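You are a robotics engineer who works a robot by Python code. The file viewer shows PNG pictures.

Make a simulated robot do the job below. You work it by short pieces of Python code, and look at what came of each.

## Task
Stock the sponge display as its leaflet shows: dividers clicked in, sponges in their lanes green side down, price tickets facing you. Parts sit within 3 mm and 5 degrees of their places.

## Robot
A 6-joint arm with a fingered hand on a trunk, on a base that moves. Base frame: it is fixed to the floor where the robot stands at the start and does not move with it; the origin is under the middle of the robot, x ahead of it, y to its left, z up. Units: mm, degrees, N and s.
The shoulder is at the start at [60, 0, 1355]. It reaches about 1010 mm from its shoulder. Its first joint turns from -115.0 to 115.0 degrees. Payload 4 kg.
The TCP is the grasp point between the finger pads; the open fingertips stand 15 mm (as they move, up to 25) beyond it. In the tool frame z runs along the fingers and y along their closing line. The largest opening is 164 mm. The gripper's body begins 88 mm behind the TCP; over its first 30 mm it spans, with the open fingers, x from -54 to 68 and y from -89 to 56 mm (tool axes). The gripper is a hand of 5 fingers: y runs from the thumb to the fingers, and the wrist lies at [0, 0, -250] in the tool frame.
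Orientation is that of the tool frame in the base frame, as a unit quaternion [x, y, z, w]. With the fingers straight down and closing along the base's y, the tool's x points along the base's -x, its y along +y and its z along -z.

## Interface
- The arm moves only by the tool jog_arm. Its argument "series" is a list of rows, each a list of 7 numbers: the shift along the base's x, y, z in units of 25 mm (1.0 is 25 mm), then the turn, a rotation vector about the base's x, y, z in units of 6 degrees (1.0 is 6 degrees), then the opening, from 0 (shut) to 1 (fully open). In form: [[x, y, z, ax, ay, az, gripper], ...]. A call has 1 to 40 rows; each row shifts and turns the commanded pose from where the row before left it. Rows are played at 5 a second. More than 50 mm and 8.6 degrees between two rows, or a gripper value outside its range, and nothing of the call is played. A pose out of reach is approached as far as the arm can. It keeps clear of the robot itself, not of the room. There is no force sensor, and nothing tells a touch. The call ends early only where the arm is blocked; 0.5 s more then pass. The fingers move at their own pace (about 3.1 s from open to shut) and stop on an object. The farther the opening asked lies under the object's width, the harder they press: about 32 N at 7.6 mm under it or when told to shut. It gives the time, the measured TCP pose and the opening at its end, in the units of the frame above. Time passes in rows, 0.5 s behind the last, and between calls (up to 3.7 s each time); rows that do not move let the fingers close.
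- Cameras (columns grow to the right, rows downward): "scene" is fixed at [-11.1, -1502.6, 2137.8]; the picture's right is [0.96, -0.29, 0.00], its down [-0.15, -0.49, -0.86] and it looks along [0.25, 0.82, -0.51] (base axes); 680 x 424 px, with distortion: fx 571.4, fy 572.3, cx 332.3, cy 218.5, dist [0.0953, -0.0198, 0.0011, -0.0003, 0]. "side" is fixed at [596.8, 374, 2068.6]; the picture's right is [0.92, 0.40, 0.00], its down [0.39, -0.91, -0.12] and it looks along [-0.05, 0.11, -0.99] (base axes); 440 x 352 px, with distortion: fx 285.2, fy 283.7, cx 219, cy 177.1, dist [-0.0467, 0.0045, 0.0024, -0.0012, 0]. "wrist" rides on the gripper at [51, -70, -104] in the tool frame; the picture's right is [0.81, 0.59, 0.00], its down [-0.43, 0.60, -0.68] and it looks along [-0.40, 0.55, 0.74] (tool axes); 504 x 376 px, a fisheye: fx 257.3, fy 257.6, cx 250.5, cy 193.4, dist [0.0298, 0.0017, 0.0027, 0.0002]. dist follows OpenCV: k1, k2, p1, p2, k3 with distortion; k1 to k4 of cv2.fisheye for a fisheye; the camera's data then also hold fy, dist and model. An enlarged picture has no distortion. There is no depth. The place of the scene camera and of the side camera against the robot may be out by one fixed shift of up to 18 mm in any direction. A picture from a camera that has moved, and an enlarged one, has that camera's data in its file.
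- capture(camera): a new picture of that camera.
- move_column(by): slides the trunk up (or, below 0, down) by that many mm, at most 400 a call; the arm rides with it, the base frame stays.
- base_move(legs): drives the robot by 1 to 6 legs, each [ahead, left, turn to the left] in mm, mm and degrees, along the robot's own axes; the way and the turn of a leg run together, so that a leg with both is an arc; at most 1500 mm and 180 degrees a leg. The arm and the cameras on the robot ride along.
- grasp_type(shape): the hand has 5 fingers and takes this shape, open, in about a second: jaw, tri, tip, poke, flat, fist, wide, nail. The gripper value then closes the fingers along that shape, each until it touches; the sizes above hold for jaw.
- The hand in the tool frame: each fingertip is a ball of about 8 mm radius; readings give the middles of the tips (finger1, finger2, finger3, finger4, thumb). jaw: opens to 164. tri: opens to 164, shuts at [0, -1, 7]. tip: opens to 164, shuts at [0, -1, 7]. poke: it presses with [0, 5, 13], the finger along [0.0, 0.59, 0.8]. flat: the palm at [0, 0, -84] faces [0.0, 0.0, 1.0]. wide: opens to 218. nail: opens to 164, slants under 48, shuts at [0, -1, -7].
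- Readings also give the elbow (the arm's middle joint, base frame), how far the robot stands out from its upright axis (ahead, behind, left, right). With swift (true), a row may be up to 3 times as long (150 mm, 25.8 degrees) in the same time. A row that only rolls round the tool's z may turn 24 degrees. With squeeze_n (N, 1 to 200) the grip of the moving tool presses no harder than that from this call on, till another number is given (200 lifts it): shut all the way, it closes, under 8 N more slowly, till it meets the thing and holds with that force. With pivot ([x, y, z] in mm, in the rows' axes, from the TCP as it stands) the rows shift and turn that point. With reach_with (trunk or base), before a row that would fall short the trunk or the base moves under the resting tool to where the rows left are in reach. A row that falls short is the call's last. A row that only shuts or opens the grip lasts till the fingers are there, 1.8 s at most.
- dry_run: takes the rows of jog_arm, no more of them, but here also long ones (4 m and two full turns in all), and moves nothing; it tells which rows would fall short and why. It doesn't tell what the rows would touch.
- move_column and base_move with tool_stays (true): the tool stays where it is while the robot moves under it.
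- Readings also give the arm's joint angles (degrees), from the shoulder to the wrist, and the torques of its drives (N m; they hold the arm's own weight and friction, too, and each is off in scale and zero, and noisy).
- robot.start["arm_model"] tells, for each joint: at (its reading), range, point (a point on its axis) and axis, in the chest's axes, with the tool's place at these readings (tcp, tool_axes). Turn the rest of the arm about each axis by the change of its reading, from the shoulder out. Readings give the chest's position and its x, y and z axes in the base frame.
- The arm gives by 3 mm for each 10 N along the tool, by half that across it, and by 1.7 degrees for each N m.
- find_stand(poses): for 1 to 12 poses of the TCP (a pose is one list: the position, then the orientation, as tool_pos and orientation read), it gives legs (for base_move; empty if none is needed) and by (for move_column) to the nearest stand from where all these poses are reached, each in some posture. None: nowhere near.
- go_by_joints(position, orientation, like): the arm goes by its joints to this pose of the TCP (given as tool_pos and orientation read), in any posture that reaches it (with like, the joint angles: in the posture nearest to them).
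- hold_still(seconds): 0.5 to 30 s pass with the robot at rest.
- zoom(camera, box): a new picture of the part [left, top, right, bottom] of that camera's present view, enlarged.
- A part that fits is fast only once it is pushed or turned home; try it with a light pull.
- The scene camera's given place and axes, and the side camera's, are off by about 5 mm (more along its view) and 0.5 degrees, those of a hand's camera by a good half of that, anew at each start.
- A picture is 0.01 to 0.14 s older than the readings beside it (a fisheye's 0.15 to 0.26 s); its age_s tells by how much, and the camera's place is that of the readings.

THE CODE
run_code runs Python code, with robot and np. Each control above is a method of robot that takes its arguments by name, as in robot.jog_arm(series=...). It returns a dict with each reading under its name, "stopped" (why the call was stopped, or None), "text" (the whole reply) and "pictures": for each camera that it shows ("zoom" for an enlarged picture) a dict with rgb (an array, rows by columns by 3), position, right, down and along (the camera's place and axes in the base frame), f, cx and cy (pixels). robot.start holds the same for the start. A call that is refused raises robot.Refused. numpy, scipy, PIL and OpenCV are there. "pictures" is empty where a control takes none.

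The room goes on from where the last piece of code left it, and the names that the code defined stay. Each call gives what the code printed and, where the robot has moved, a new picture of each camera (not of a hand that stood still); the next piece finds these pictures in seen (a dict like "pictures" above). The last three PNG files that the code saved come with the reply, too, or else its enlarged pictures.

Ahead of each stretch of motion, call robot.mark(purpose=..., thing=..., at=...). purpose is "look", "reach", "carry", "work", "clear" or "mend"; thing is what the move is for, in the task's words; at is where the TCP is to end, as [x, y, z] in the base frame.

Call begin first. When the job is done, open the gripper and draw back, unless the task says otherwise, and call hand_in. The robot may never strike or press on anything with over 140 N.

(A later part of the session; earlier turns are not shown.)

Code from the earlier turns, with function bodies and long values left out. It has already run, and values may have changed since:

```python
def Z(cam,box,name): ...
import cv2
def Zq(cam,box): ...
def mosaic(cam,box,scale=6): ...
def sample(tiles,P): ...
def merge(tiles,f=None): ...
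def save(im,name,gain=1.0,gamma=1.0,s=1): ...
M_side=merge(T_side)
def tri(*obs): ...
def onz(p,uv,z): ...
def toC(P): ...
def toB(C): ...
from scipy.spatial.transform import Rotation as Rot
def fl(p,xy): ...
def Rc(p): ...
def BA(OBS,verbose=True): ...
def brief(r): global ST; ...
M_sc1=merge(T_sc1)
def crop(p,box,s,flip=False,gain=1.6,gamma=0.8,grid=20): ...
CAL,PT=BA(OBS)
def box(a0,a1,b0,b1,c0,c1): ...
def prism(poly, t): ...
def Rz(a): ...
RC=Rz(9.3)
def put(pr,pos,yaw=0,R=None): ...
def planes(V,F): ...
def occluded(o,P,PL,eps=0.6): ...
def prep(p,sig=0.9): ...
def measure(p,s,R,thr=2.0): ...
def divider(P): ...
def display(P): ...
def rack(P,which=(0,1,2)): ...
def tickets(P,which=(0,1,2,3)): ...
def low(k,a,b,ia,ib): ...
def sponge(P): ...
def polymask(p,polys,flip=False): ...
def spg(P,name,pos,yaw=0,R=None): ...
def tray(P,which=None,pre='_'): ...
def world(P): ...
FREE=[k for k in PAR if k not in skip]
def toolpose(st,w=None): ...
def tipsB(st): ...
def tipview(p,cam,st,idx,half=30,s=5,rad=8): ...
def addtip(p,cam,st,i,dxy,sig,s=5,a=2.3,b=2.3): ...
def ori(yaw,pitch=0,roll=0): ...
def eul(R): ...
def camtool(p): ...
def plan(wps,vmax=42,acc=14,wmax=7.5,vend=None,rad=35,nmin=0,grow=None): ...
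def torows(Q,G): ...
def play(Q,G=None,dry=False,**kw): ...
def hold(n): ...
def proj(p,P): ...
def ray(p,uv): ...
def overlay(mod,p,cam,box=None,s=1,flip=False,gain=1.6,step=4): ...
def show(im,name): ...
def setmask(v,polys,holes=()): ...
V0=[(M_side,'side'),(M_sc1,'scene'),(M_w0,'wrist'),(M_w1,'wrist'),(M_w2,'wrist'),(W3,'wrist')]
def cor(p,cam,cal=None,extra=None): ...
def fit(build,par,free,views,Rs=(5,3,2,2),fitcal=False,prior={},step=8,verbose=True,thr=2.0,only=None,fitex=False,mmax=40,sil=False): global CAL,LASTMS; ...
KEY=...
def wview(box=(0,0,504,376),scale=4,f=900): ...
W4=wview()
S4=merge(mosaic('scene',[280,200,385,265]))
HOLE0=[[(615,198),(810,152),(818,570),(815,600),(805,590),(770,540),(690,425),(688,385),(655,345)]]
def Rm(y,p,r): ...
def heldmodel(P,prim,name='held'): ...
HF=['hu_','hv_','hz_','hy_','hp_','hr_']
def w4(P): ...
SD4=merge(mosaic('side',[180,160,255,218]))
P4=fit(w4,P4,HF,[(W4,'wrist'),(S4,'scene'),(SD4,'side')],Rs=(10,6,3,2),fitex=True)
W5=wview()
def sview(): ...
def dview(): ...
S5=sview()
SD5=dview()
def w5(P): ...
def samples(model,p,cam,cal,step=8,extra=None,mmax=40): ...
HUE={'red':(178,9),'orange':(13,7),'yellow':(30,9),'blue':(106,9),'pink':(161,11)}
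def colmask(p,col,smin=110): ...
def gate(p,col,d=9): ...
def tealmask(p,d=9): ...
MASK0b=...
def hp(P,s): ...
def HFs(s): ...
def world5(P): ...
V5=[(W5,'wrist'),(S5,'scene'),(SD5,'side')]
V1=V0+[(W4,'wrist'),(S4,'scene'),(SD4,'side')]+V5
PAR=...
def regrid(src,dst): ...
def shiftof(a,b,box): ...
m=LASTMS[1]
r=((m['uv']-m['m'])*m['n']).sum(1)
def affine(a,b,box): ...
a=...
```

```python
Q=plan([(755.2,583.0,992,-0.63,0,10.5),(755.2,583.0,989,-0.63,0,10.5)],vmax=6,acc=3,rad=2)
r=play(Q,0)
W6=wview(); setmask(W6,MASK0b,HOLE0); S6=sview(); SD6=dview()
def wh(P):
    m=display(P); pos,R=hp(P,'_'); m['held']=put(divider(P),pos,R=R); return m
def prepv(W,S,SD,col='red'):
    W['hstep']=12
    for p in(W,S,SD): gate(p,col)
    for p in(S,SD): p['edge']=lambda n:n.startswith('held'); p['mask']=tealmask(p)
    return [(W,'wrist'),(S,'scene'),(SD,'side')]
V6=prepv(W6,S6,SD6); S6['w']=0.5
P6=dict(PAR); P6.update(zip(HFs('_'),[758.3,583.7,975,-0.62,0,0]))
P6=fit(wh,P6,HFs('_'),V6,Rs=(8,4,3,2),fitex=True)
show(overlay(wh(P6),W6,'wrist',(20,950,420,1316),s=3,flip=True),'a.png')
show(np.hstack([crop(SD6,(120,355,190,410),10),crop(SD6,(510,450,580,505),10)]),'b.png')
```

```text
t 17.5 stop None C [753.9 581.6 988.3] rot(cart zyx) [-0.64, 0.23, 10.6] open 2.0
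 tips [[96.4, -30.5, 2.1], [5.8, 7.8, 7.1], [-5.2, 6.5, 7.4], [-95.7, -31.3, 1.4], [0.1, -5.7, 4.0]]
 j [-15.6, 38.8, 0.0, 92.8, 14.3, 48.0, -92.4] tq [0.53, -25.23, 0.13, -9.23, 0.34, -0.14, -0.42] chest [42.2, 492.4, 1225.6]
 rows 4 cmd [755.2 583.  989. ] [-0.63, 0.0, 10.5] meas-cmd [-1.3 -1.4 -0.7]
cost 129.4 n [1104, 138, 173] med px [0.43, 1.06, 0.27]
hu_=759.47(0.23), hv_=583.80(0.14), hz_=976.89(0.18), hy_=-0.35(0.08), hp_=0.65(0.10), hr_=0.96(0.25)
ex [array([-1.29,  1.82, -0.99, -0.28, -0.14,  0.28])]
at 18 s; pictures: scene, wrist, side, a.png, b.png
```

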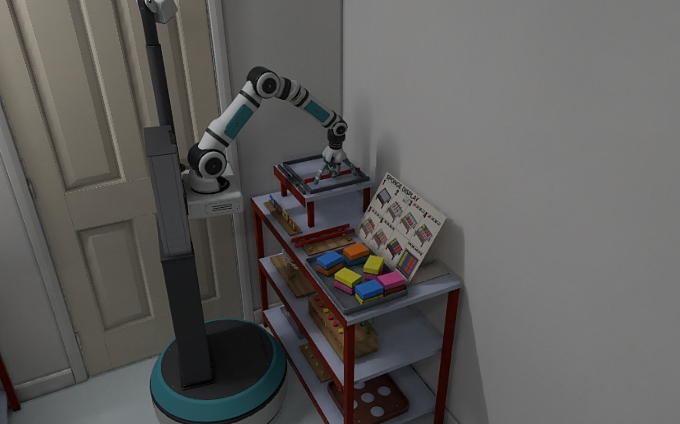

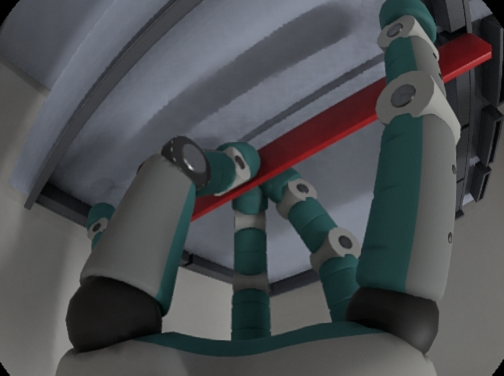

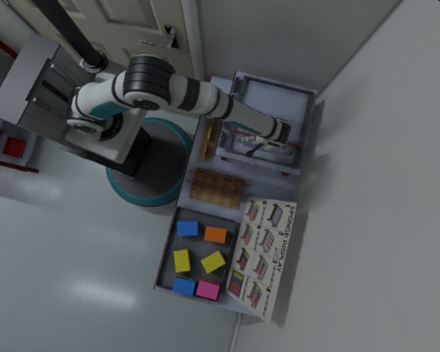

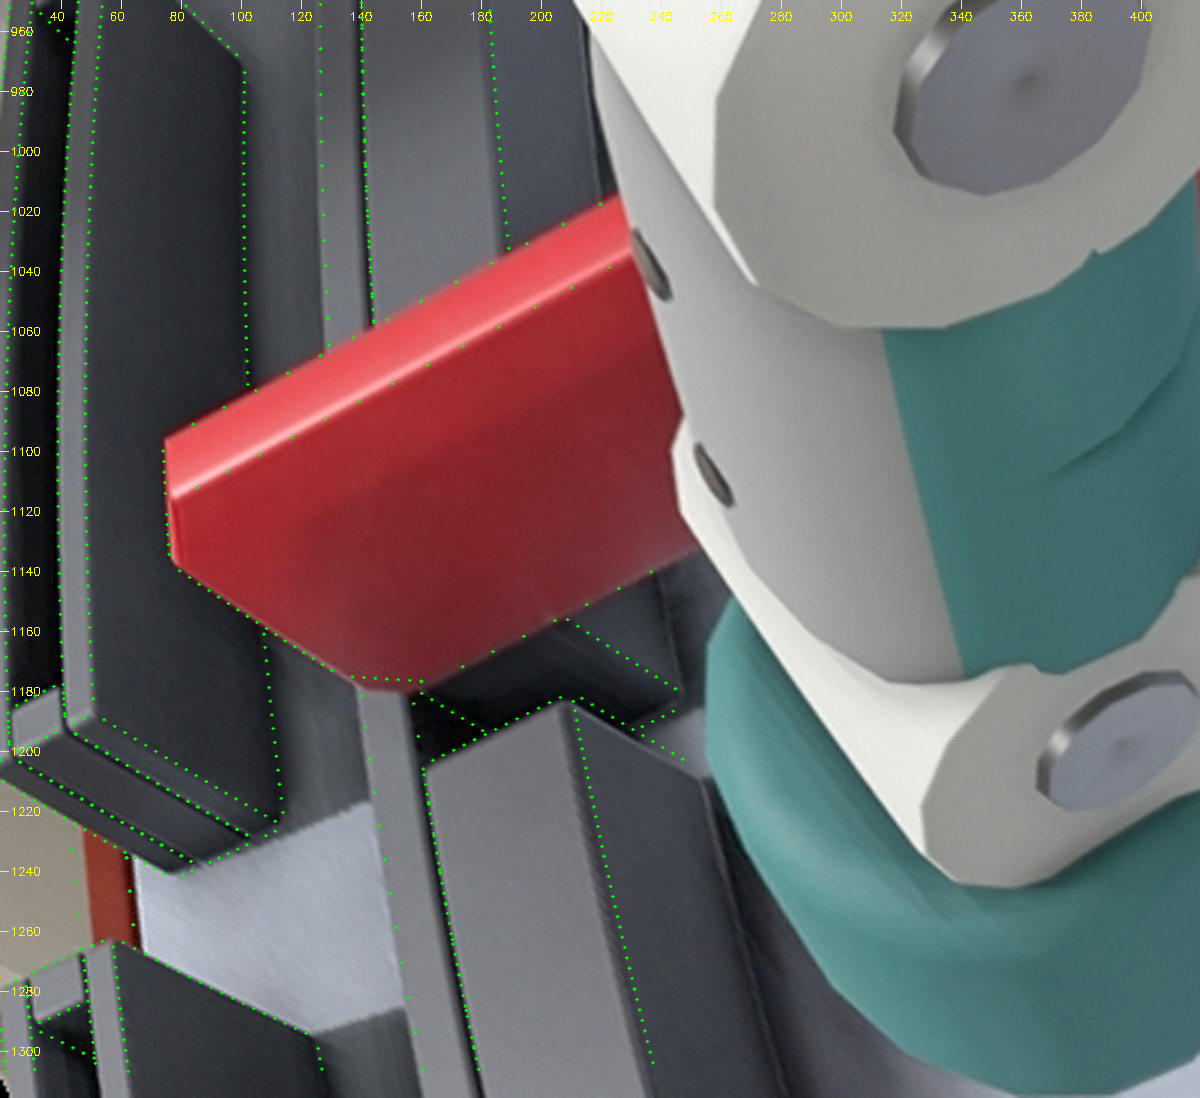

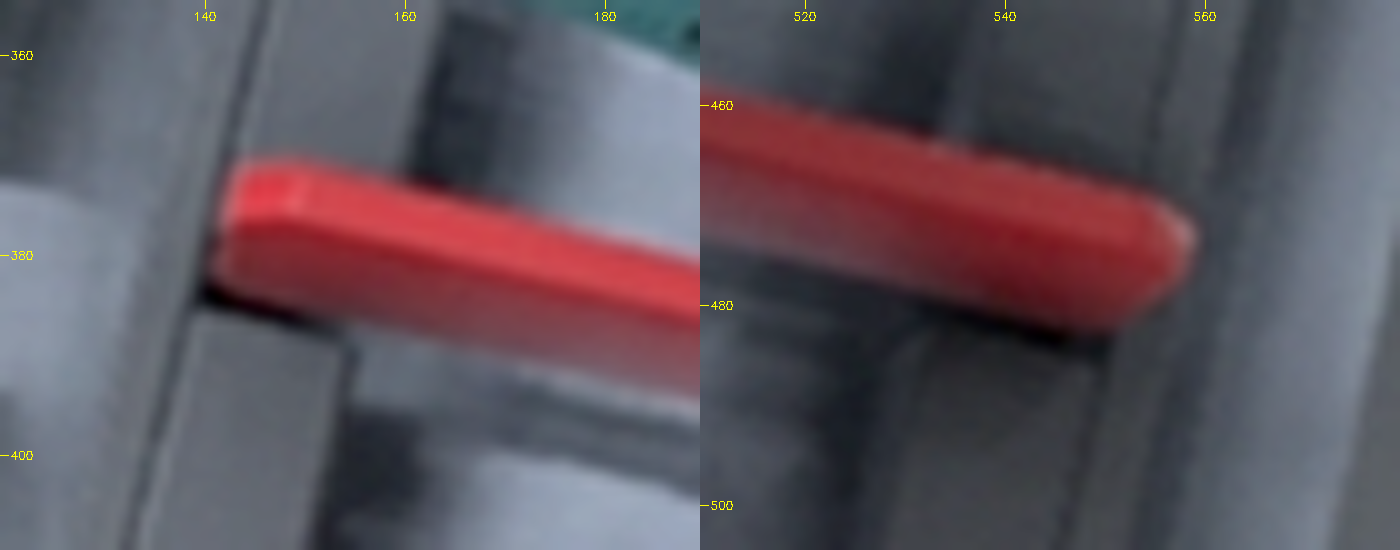

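```python
def camT(v):
    q=cor(v,'wrist',CAL,v.get('ex')); return np.stack([q['right'],q['down'],q['along']],1),q['position']
def inhand(v,pos,R):
    Rq,pq=camT(v); return Rq.T@(toB(np.array(pos))-pq),Rq.T@RC@R
def fromhand(v,ih):
    Rq,pq=camT(v); R=RC.T@Rq@ih[1]; return np.r_[toC(pq+Rq@ih[0]),Rot.from_matrix(R).as_euler('ZYX',degrees=True)]
def locate(v,build,P,edge=lambda n:not n.startswith('held'),Rs=(6,3,2)):
    e=v.get('edge'); v['edge']=edge; x=v['exs']; v['exs']=[3,3,3,.6,.6,.6]
    fit(build,P,[],[(v,'wrist')],Rs=Rs,fitex=True); v['exs']=x
    if e: v['edge']=e
    else: del v['edge']
IH=inhand(W5,*hp(PAR,'_5'))
locate(W6,wh,P6); h6=fromhand(W6,IH); print(np.round(h6,2).tolist())
print('in-hand shift px',shiftof(W5['rgb'][::-1,::-1]*colmask(W5,'red')[::-1,::-1,None],W6['rgb'][::-1,::-1]*colmask(W6,'red')[::-1,::-1,None],(50,1000,260,1200)))
P6.update(zip(HFs('_'),h6))
show(overlay(wh(P6),W6,'wrist',flip=True),'a.png')
show(np.hstack([overlay(wh(P6),SD6,'side',(120,355,190,410),10),overlay(wh(P6),SD6,'side',(510,450,580,505),10)]),'b.png')
show(overlay(wh(P6),S6,'scene',(170,170,570,330),s=4),'c.png')
```

```text
cost 78.1 n [939] med px [0.46]

ex [array([-1.3 ,  1.86, -1.01, -0.28, -0.14,  0.28])]
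[757.76, 584.7, 976.0, -0.62, 0.26, -0.11]
in-hand shift px [0.15000000596046448, 0.05999999865889549]
at 18 s; pictures: a.png, b.png, c.png
```

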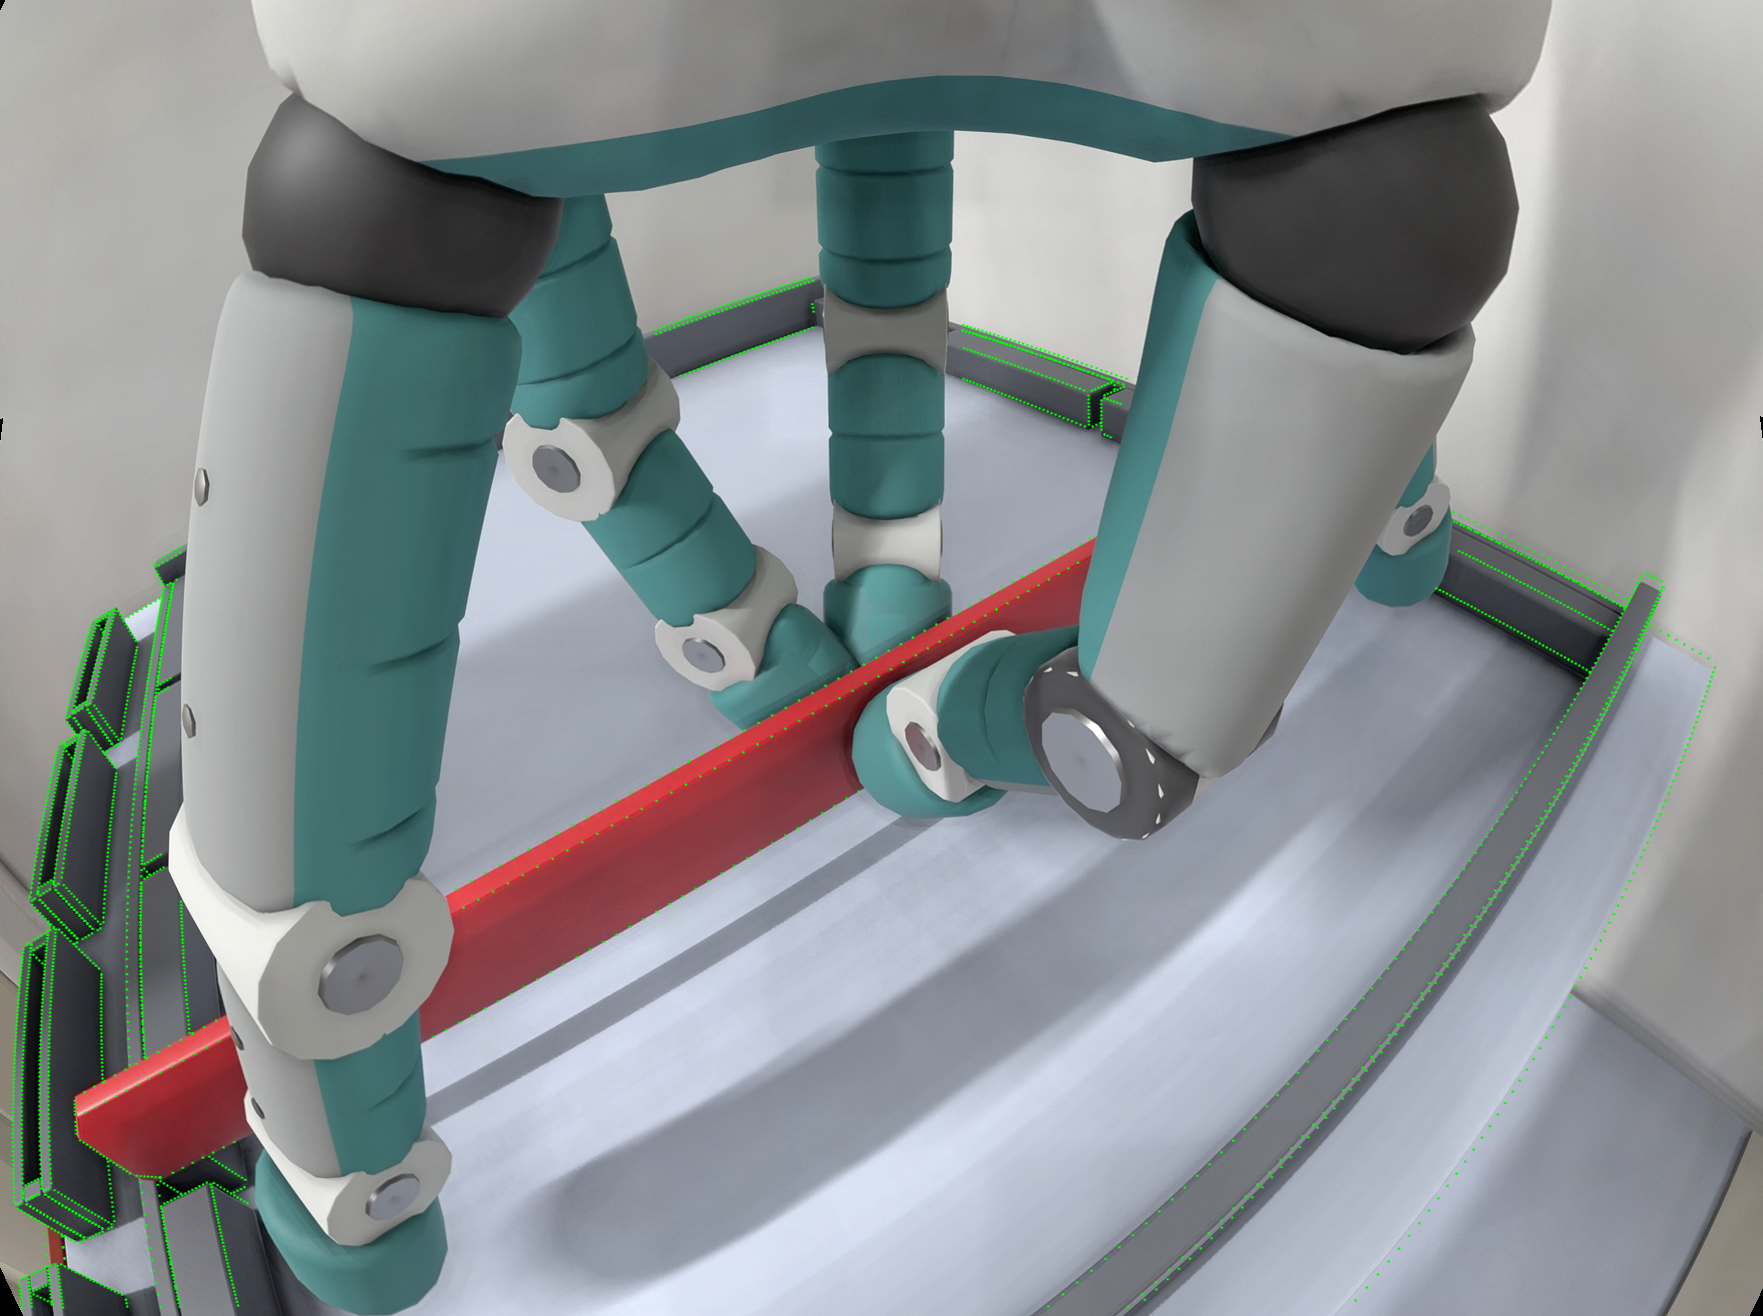

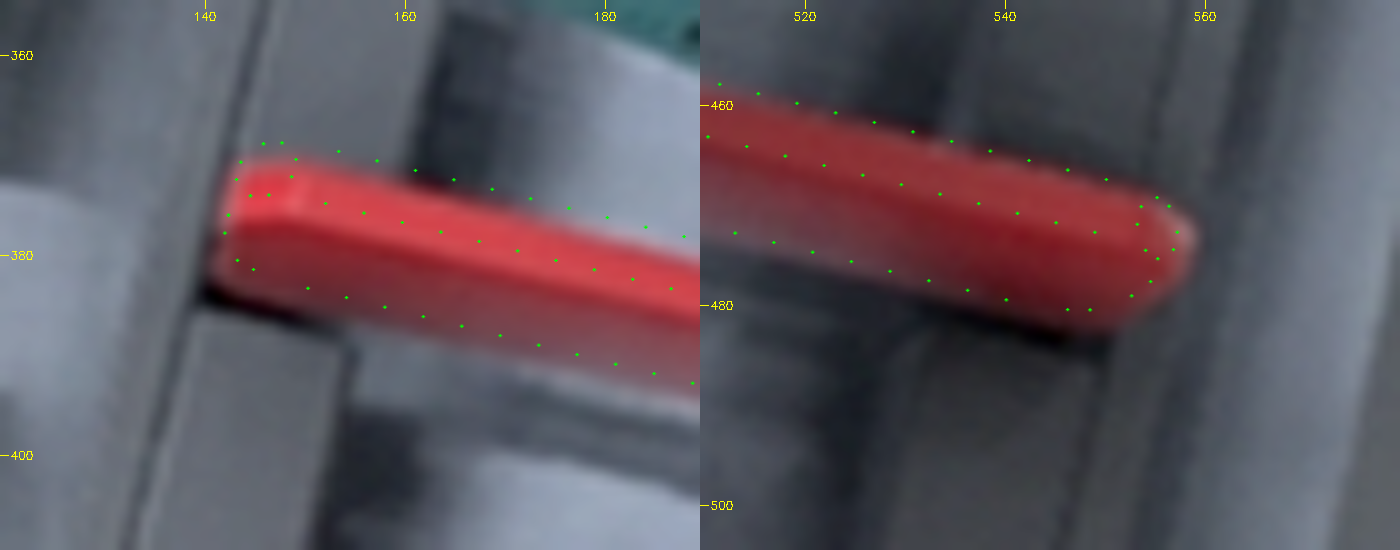

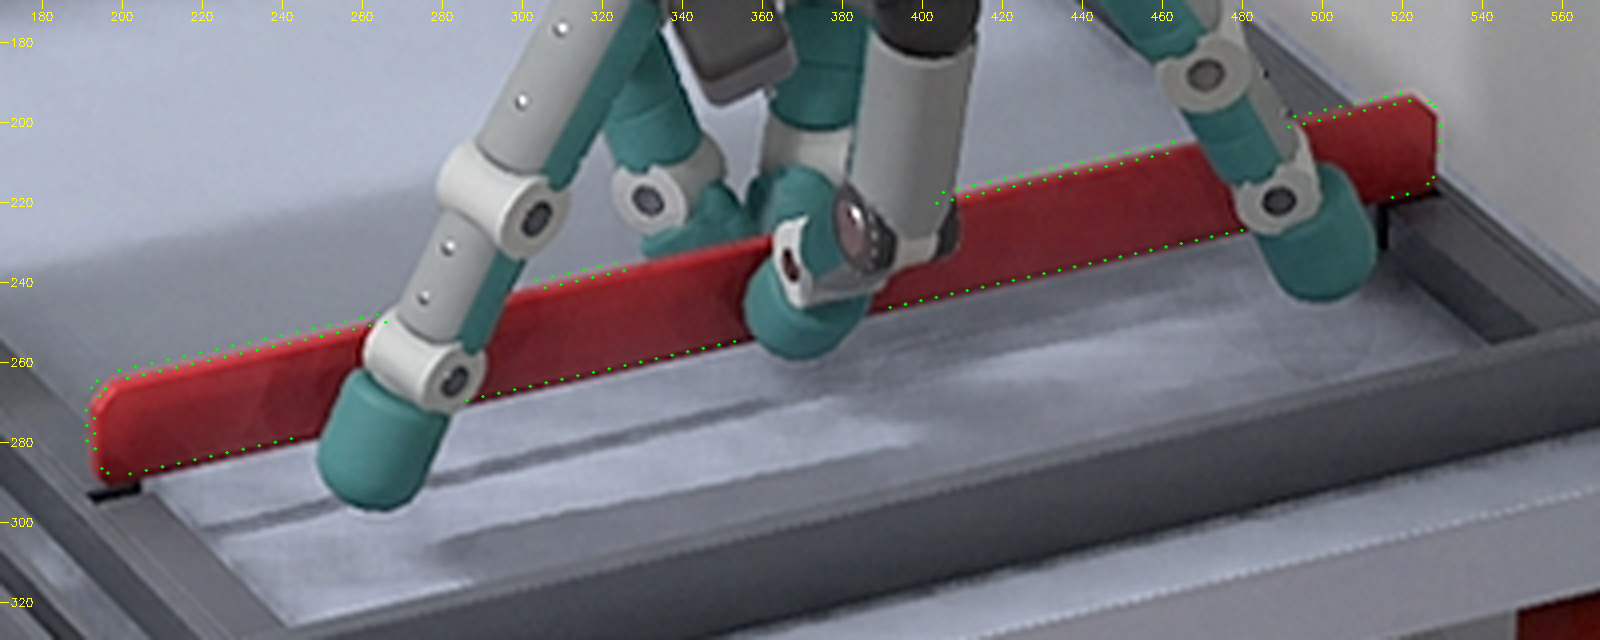

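```python
P6=fit(wh,dict(P6,hv_=583.7,hz_=975,hp_=0),HFs('_'),V6[1:],Rs=(2,2),prior={'hr_':0.3})
robot.mark(purpose='work',thing='divider',at=toB([755.2,583,972]).tolist())
Q=plan([(755.2,583.0,973,-0.63,0,10.5)],vmax=3.5,acc=2)
r=play(Q,0)
W7=wview(); setmask(W7,MASK0b,HOLE0); S7=sview(); SD7=dview(); V7=prepv(W7,S7,SD7)
P7=dict(PAR); P7.update(zip(HFs('_'),[758.3,583.7,961.5,-0.62,0,0]))
show(overlay(wh(P7),S7,'scene',(170,180,570,340),s=4),'a.png'); show(crop(W7,(0,0,1763,1316),1,True,grid=0),'b.png')
```

```text
cost 20.3 n [160, 179] med px [0.22, 0.28]
hu_=757.78(0.44), hv_=583.87(0.16), hz_=975.36(0.30), hy_=-0.53(0.09), hp_=0.05(0.20), hr_=-0.08(0.27)
t 19.1 stop None C [755.  580.3 975. ] rot(cart zyx) [-0.76, 0.12, 10.71] open 2.0
 tips [[96.4, -30.5, 2.1], [6.1, 5.7, 6.6], [-5.2, 6.5, 7.4], [-95.7, -31.3, 1.4], [0.1, -5.7, 4.0]]
 j [-15.6, 40.2, 0.0, 92.8, 14.7, 46.6, -92.8] tq [-2.25, -21.05, 0.07, -9.12, 0.77, -0.7, -0.3] chest [41.3, 492.4, 1225.7]
 rows 6 cmd [755.2 583.  973. ] [-0.63, 0.0, 10.5] meas-cmd [-0.2 -2.7  2. ]
at 19 s; pictures: scene, wrist, side, a.png, b.png
```

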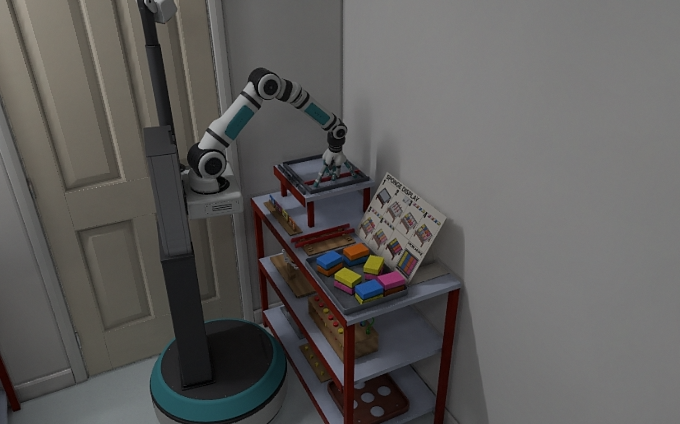

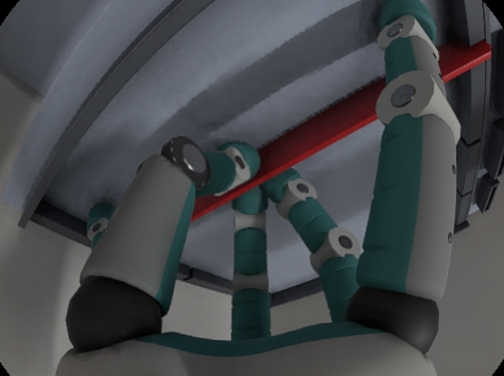

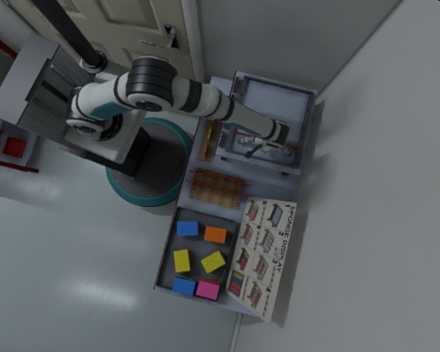

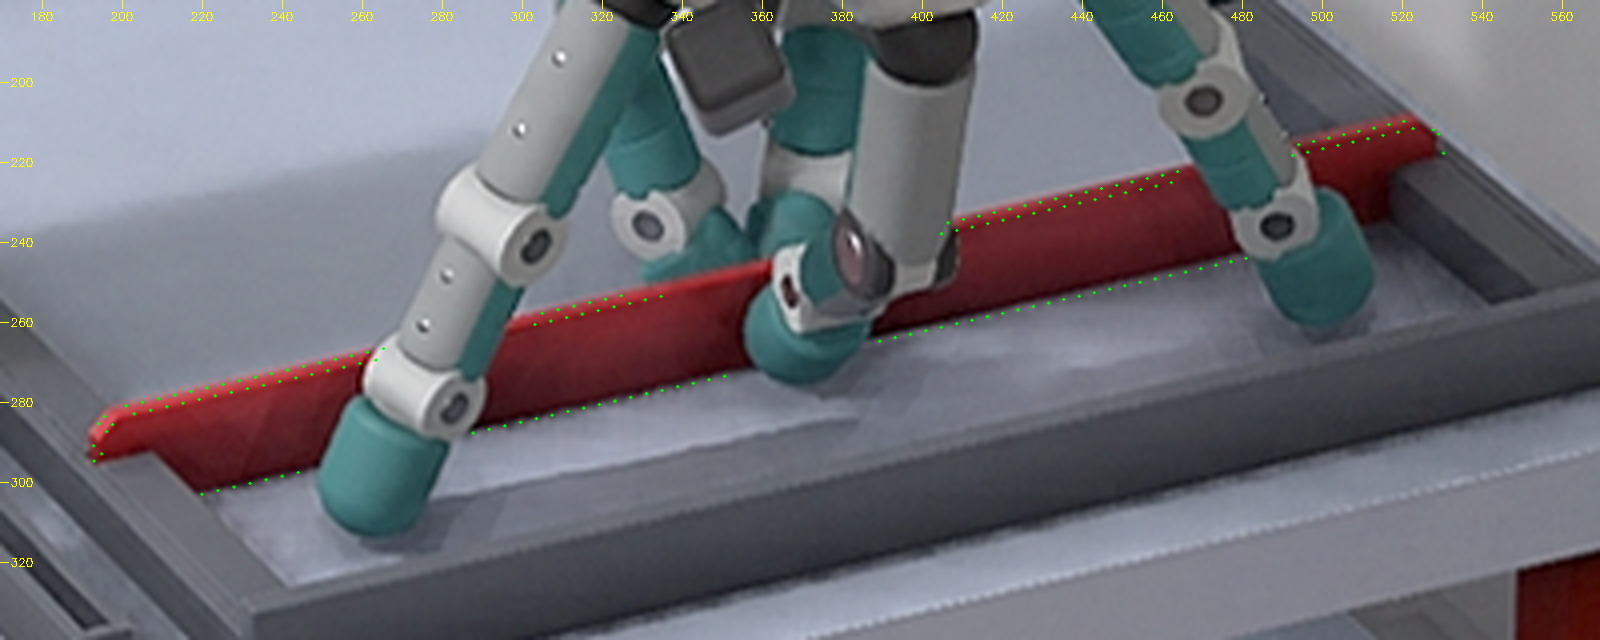

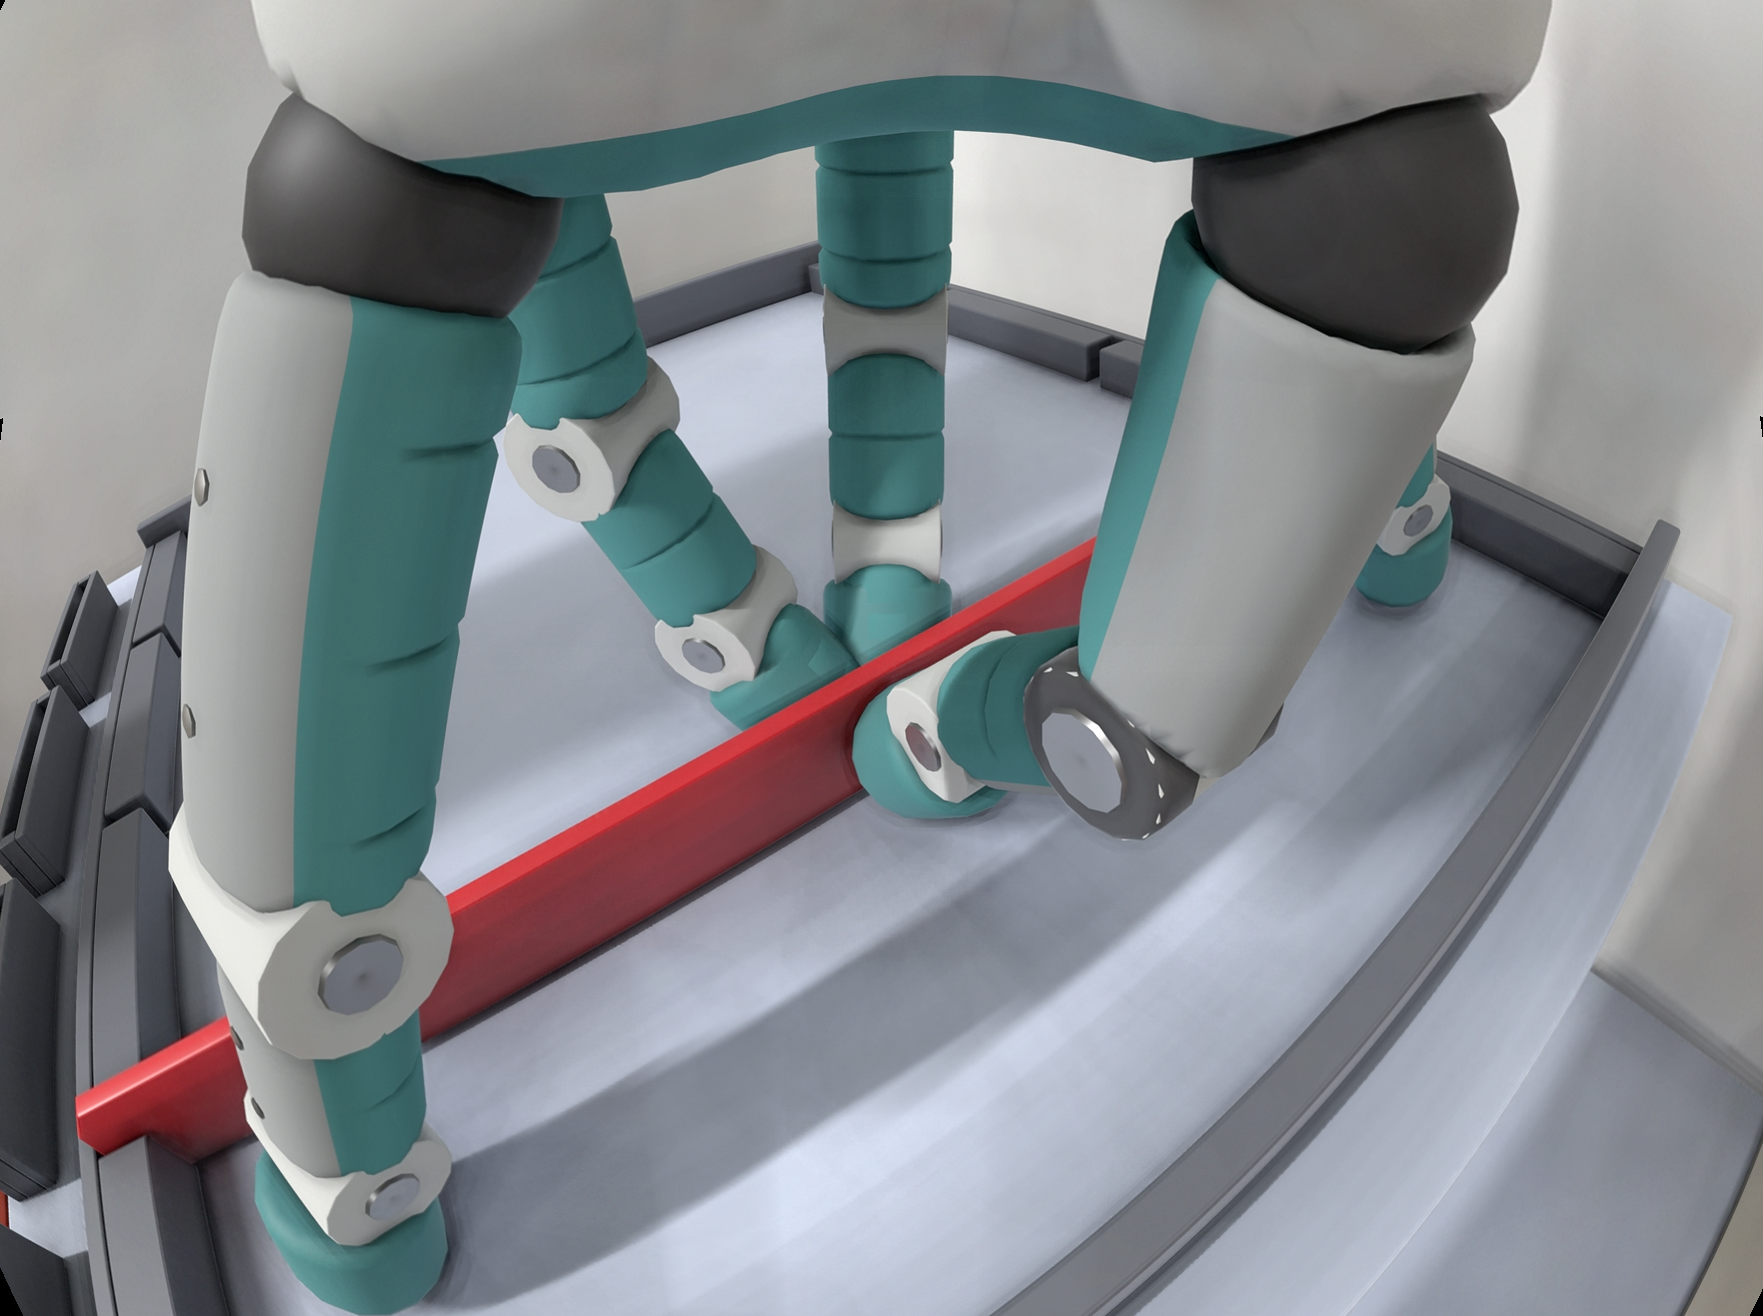

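```python
P7=fit(wh,P7,HFs('_'),V7[1:],Rs=(3,2,2),prior={'hr_':0.5})
Q=plan([(755.2,582.6,968.5,-0.63,0,10.5)],vmax=2,acc=2)
r=play(Q,0)
W8=wview(); setmask(W8,MASK0b,HOLE0); S8=sview(); SD8=dview(); V8=prepv(W8,S8,SD8)
P8=fit(wh,P7,HFs('_'),V8[1:],Rs=(3,2,2),prior={'hr_':0.5})
show(np.vstack([crop(S7,(170,190,570,330),4),crop(S8,(170,190,570,330),4)]),'a.png')
show(np.hstack([crop(W7,(50,900,550,1316),2,True),crop(W8,(50,900,550,1316),2,True)]),'b.png')
```

```text
cost 23.9 n [144, 159] med px [0.25, 0.16]
hu_=757.47(0.41), hv_=583.23(0.17), hz_=962.33(0.16), hy_=-0.70(0.07), hp_=-0.35(0.10), hr_=-0.10(0.41)
t 19.9 stop None C [755.1 580.2 974.6] rot(cart zyx) [-0.66, -0.0, 10.7] open 2.0
 tips [[96.4, -30.5, 2.1], [6.1, 5.7, 6.6], [-5.2, 6.5, 7.4], [-95.7, -31.3, 1.4], [0.1, -5.7, 4.0]]
 j [-15.5, 40.4, 0.0, 92.7, 14.7, 46.5, -92.9] tq [-2.05, -15.85, 0.19, -6.9, 0.47, -1.14, -0.33] chest [39.6, 490.5, 1224.8]
 rows 3 cmd [755.2 582.6 968.5] [-0.63, 0.0, 10.5] meas-cmd [-0.1 -2.4  6.1]
cost 26.8 n [155, 159] med px [0.2, 0.17]
hu_=757.46(0.40), hv_=583.20(0.17), hz_=962.33(0.16), hy_=-0.70(0.07), hp_=-0.35(0.10), hr_=-0.18(0.41)
at 20 s; pictures: scene, wrist, side, a.png, b.png
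```

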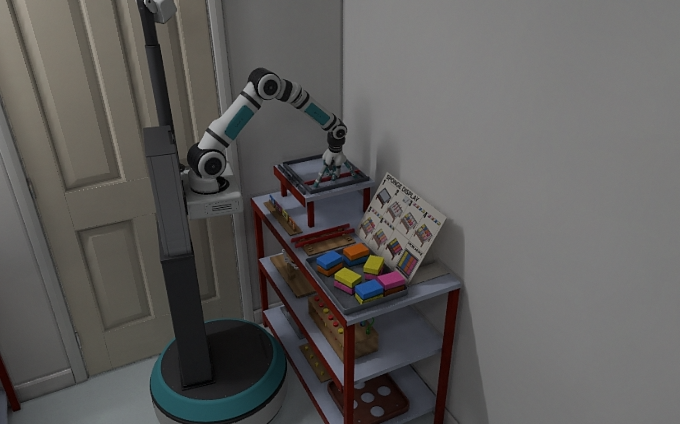

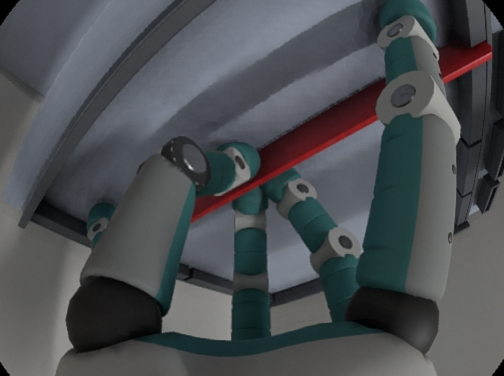

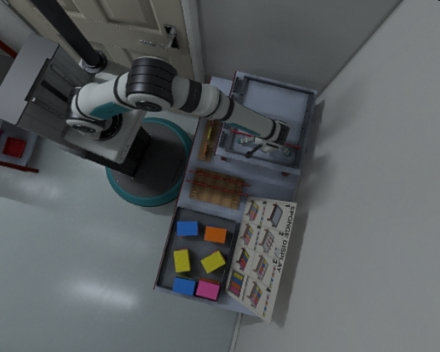

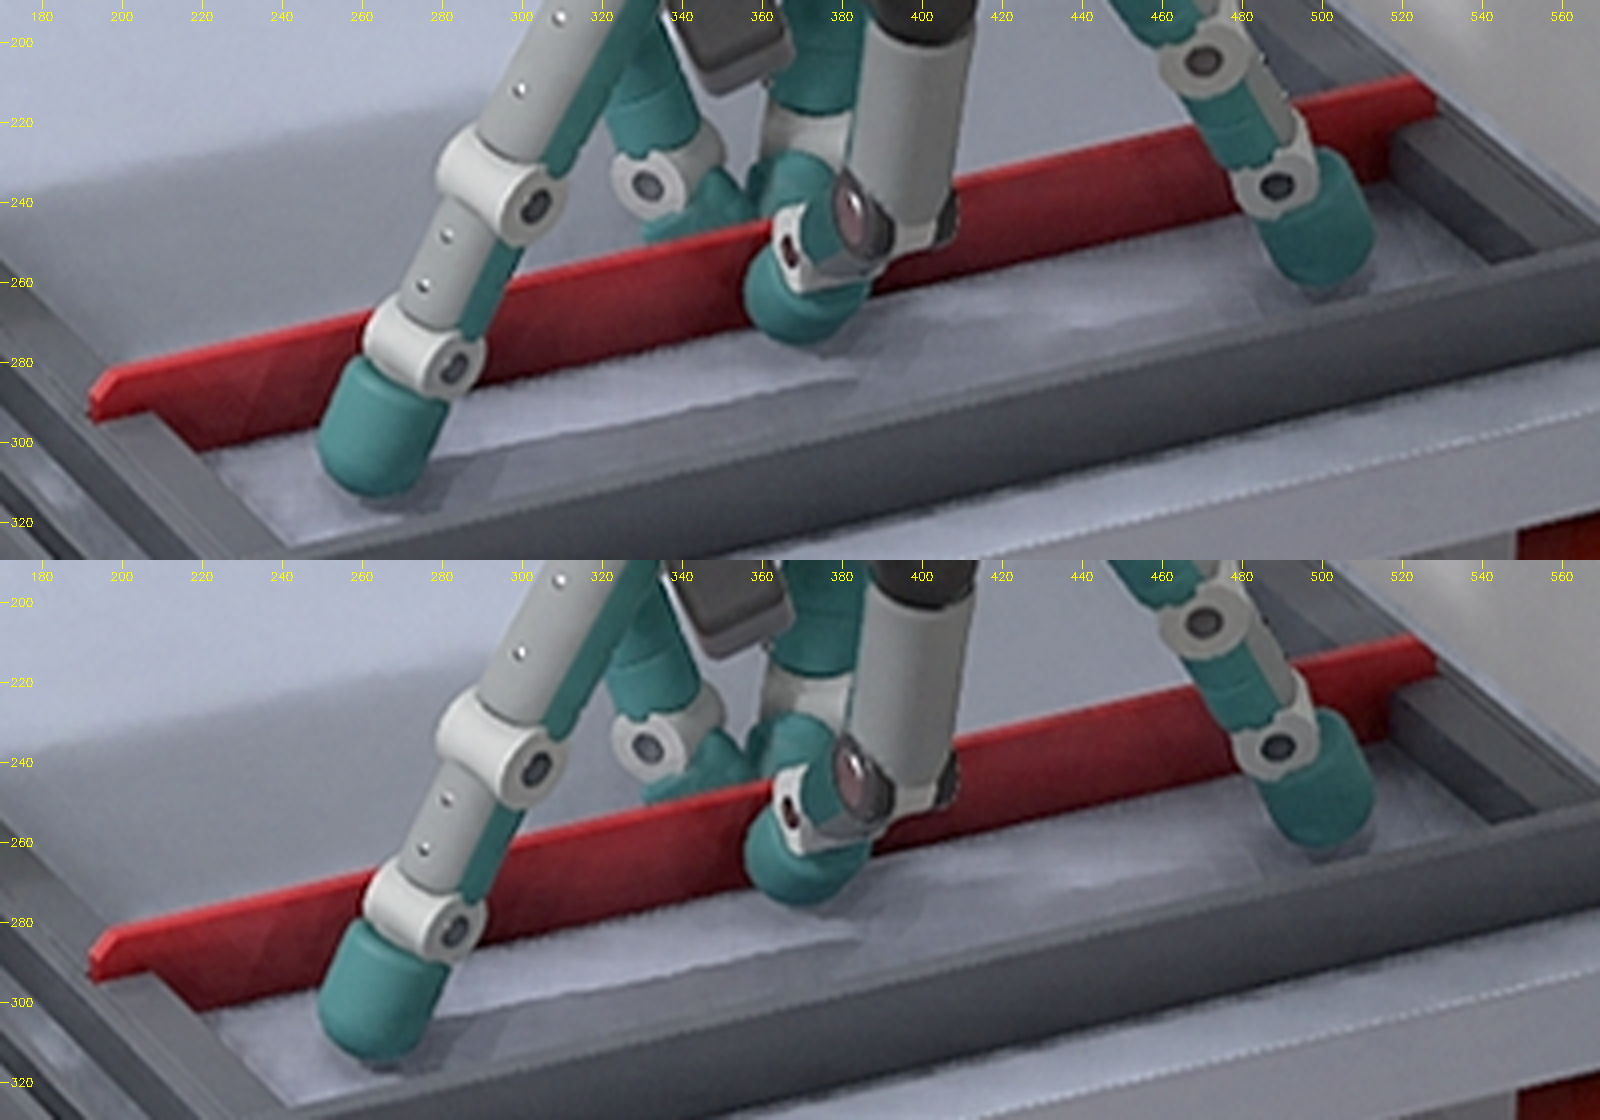

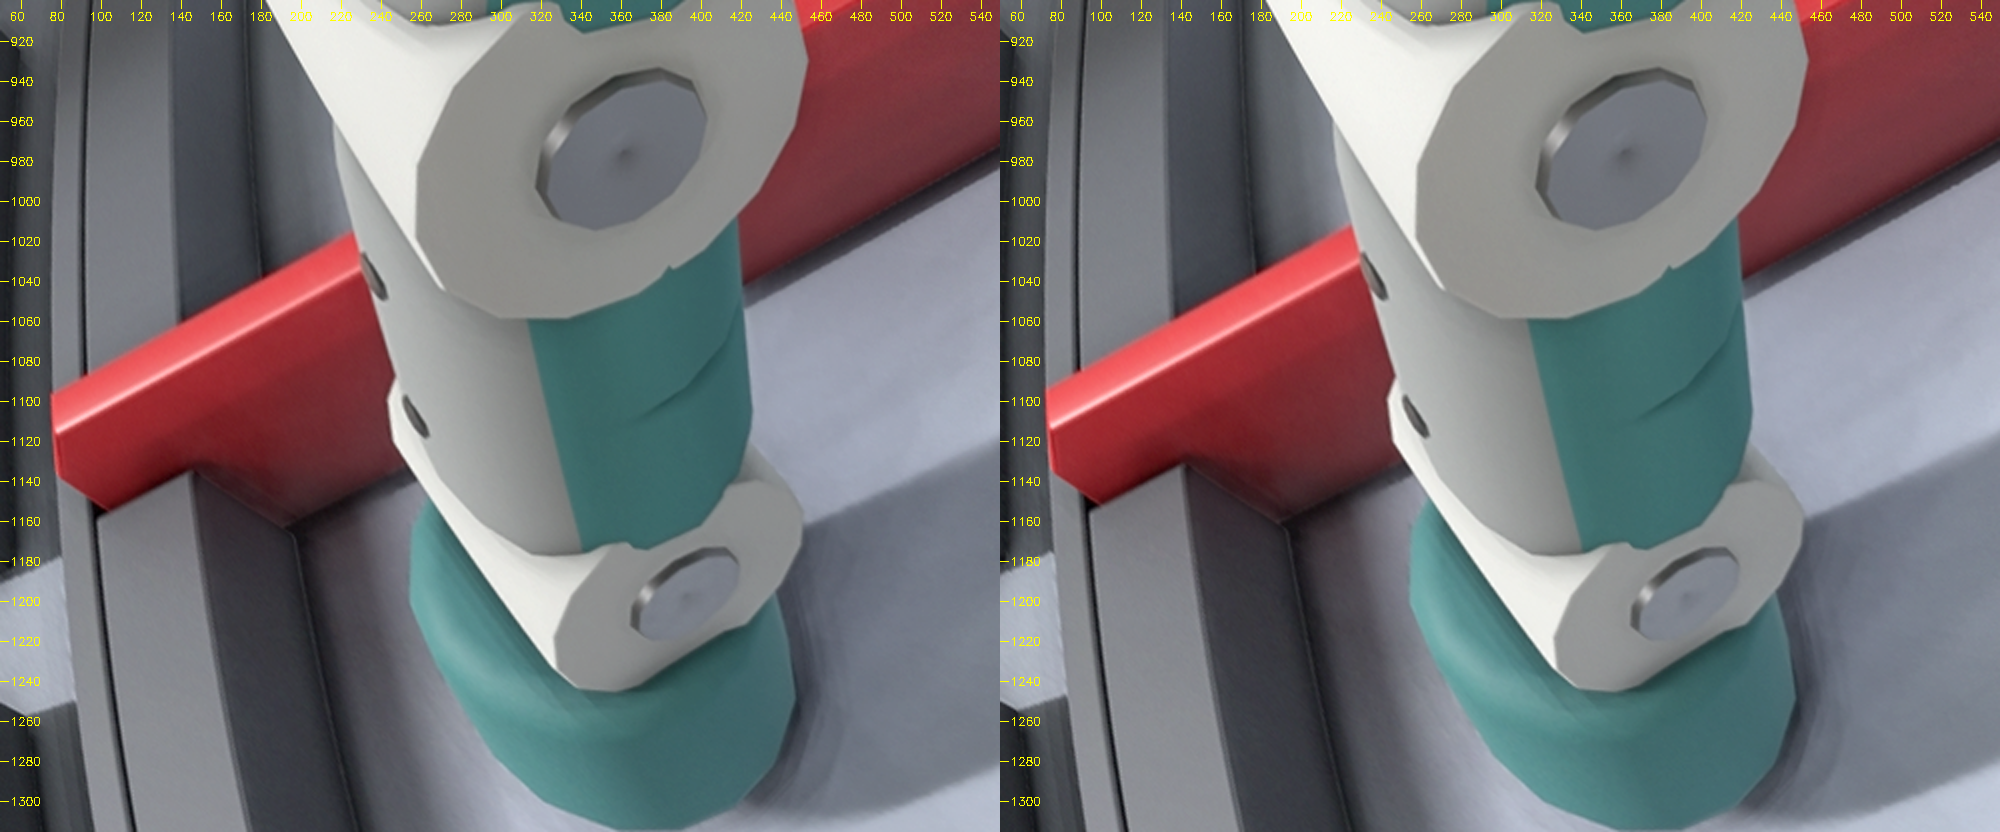

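```python
Q=plan([(755.2,582.4,978.0,-0.63,0,10.5)],vmax=4,acc=3)
r=play(Q,0)
S9=sview(); SD9=dview(); W9=wview(); setmask(W9,MASK0b,HOLE0); V9=prepv(W9,S9,SD9)
P9=fit(wh,P8,HFs('_'),V9[1:],Rs=(4,2,2),prior={'hr_':0.5})
show(np.vstack([np.hstack([crop(S,(180,265,250,315),11),crop(S,(480,195,550,245),11)]) for S in(S8,S9)]),'a.png')
```

```text
t 20.9 stop None C [755.  580.3 975.5] rot(cart zyx) [-0.64, 0.23, 10.6] open 1.6
 tips [[96.4, -30.5, 2.1], [6.1, 5.7, 6.6], [-5.2, 6.5, 7.4], [-95.7, -31.3, 1.4], [-0.2, -6.4, 4.8]]
 j [-15.5, 40.1, 0.0, 92.8, 14.6, 46.9, -92.8] tq [-0.1, -28.01, 0.23, -11.34, 0.46, -0.45, -0.31] chest [41.4, 492.9, 1224.3]
 rows 4 cmd [755.2 582.4 978. ] [-0.63, 0.0, 10.5] meas-cmd [-0.2 -2.1 -2.5]
cost 25.1 n [145, 160] med px [0.25, 0.14]
hu_=757.45(0.40), hv_=583.20(0.17), hz_=962.33(0.16), hy_=-0.70(0.07), hp_=-0.35(0.10), hr_=-0.20(0.41)
at 21 s; pictures: scene, wrist, side, a.png
```

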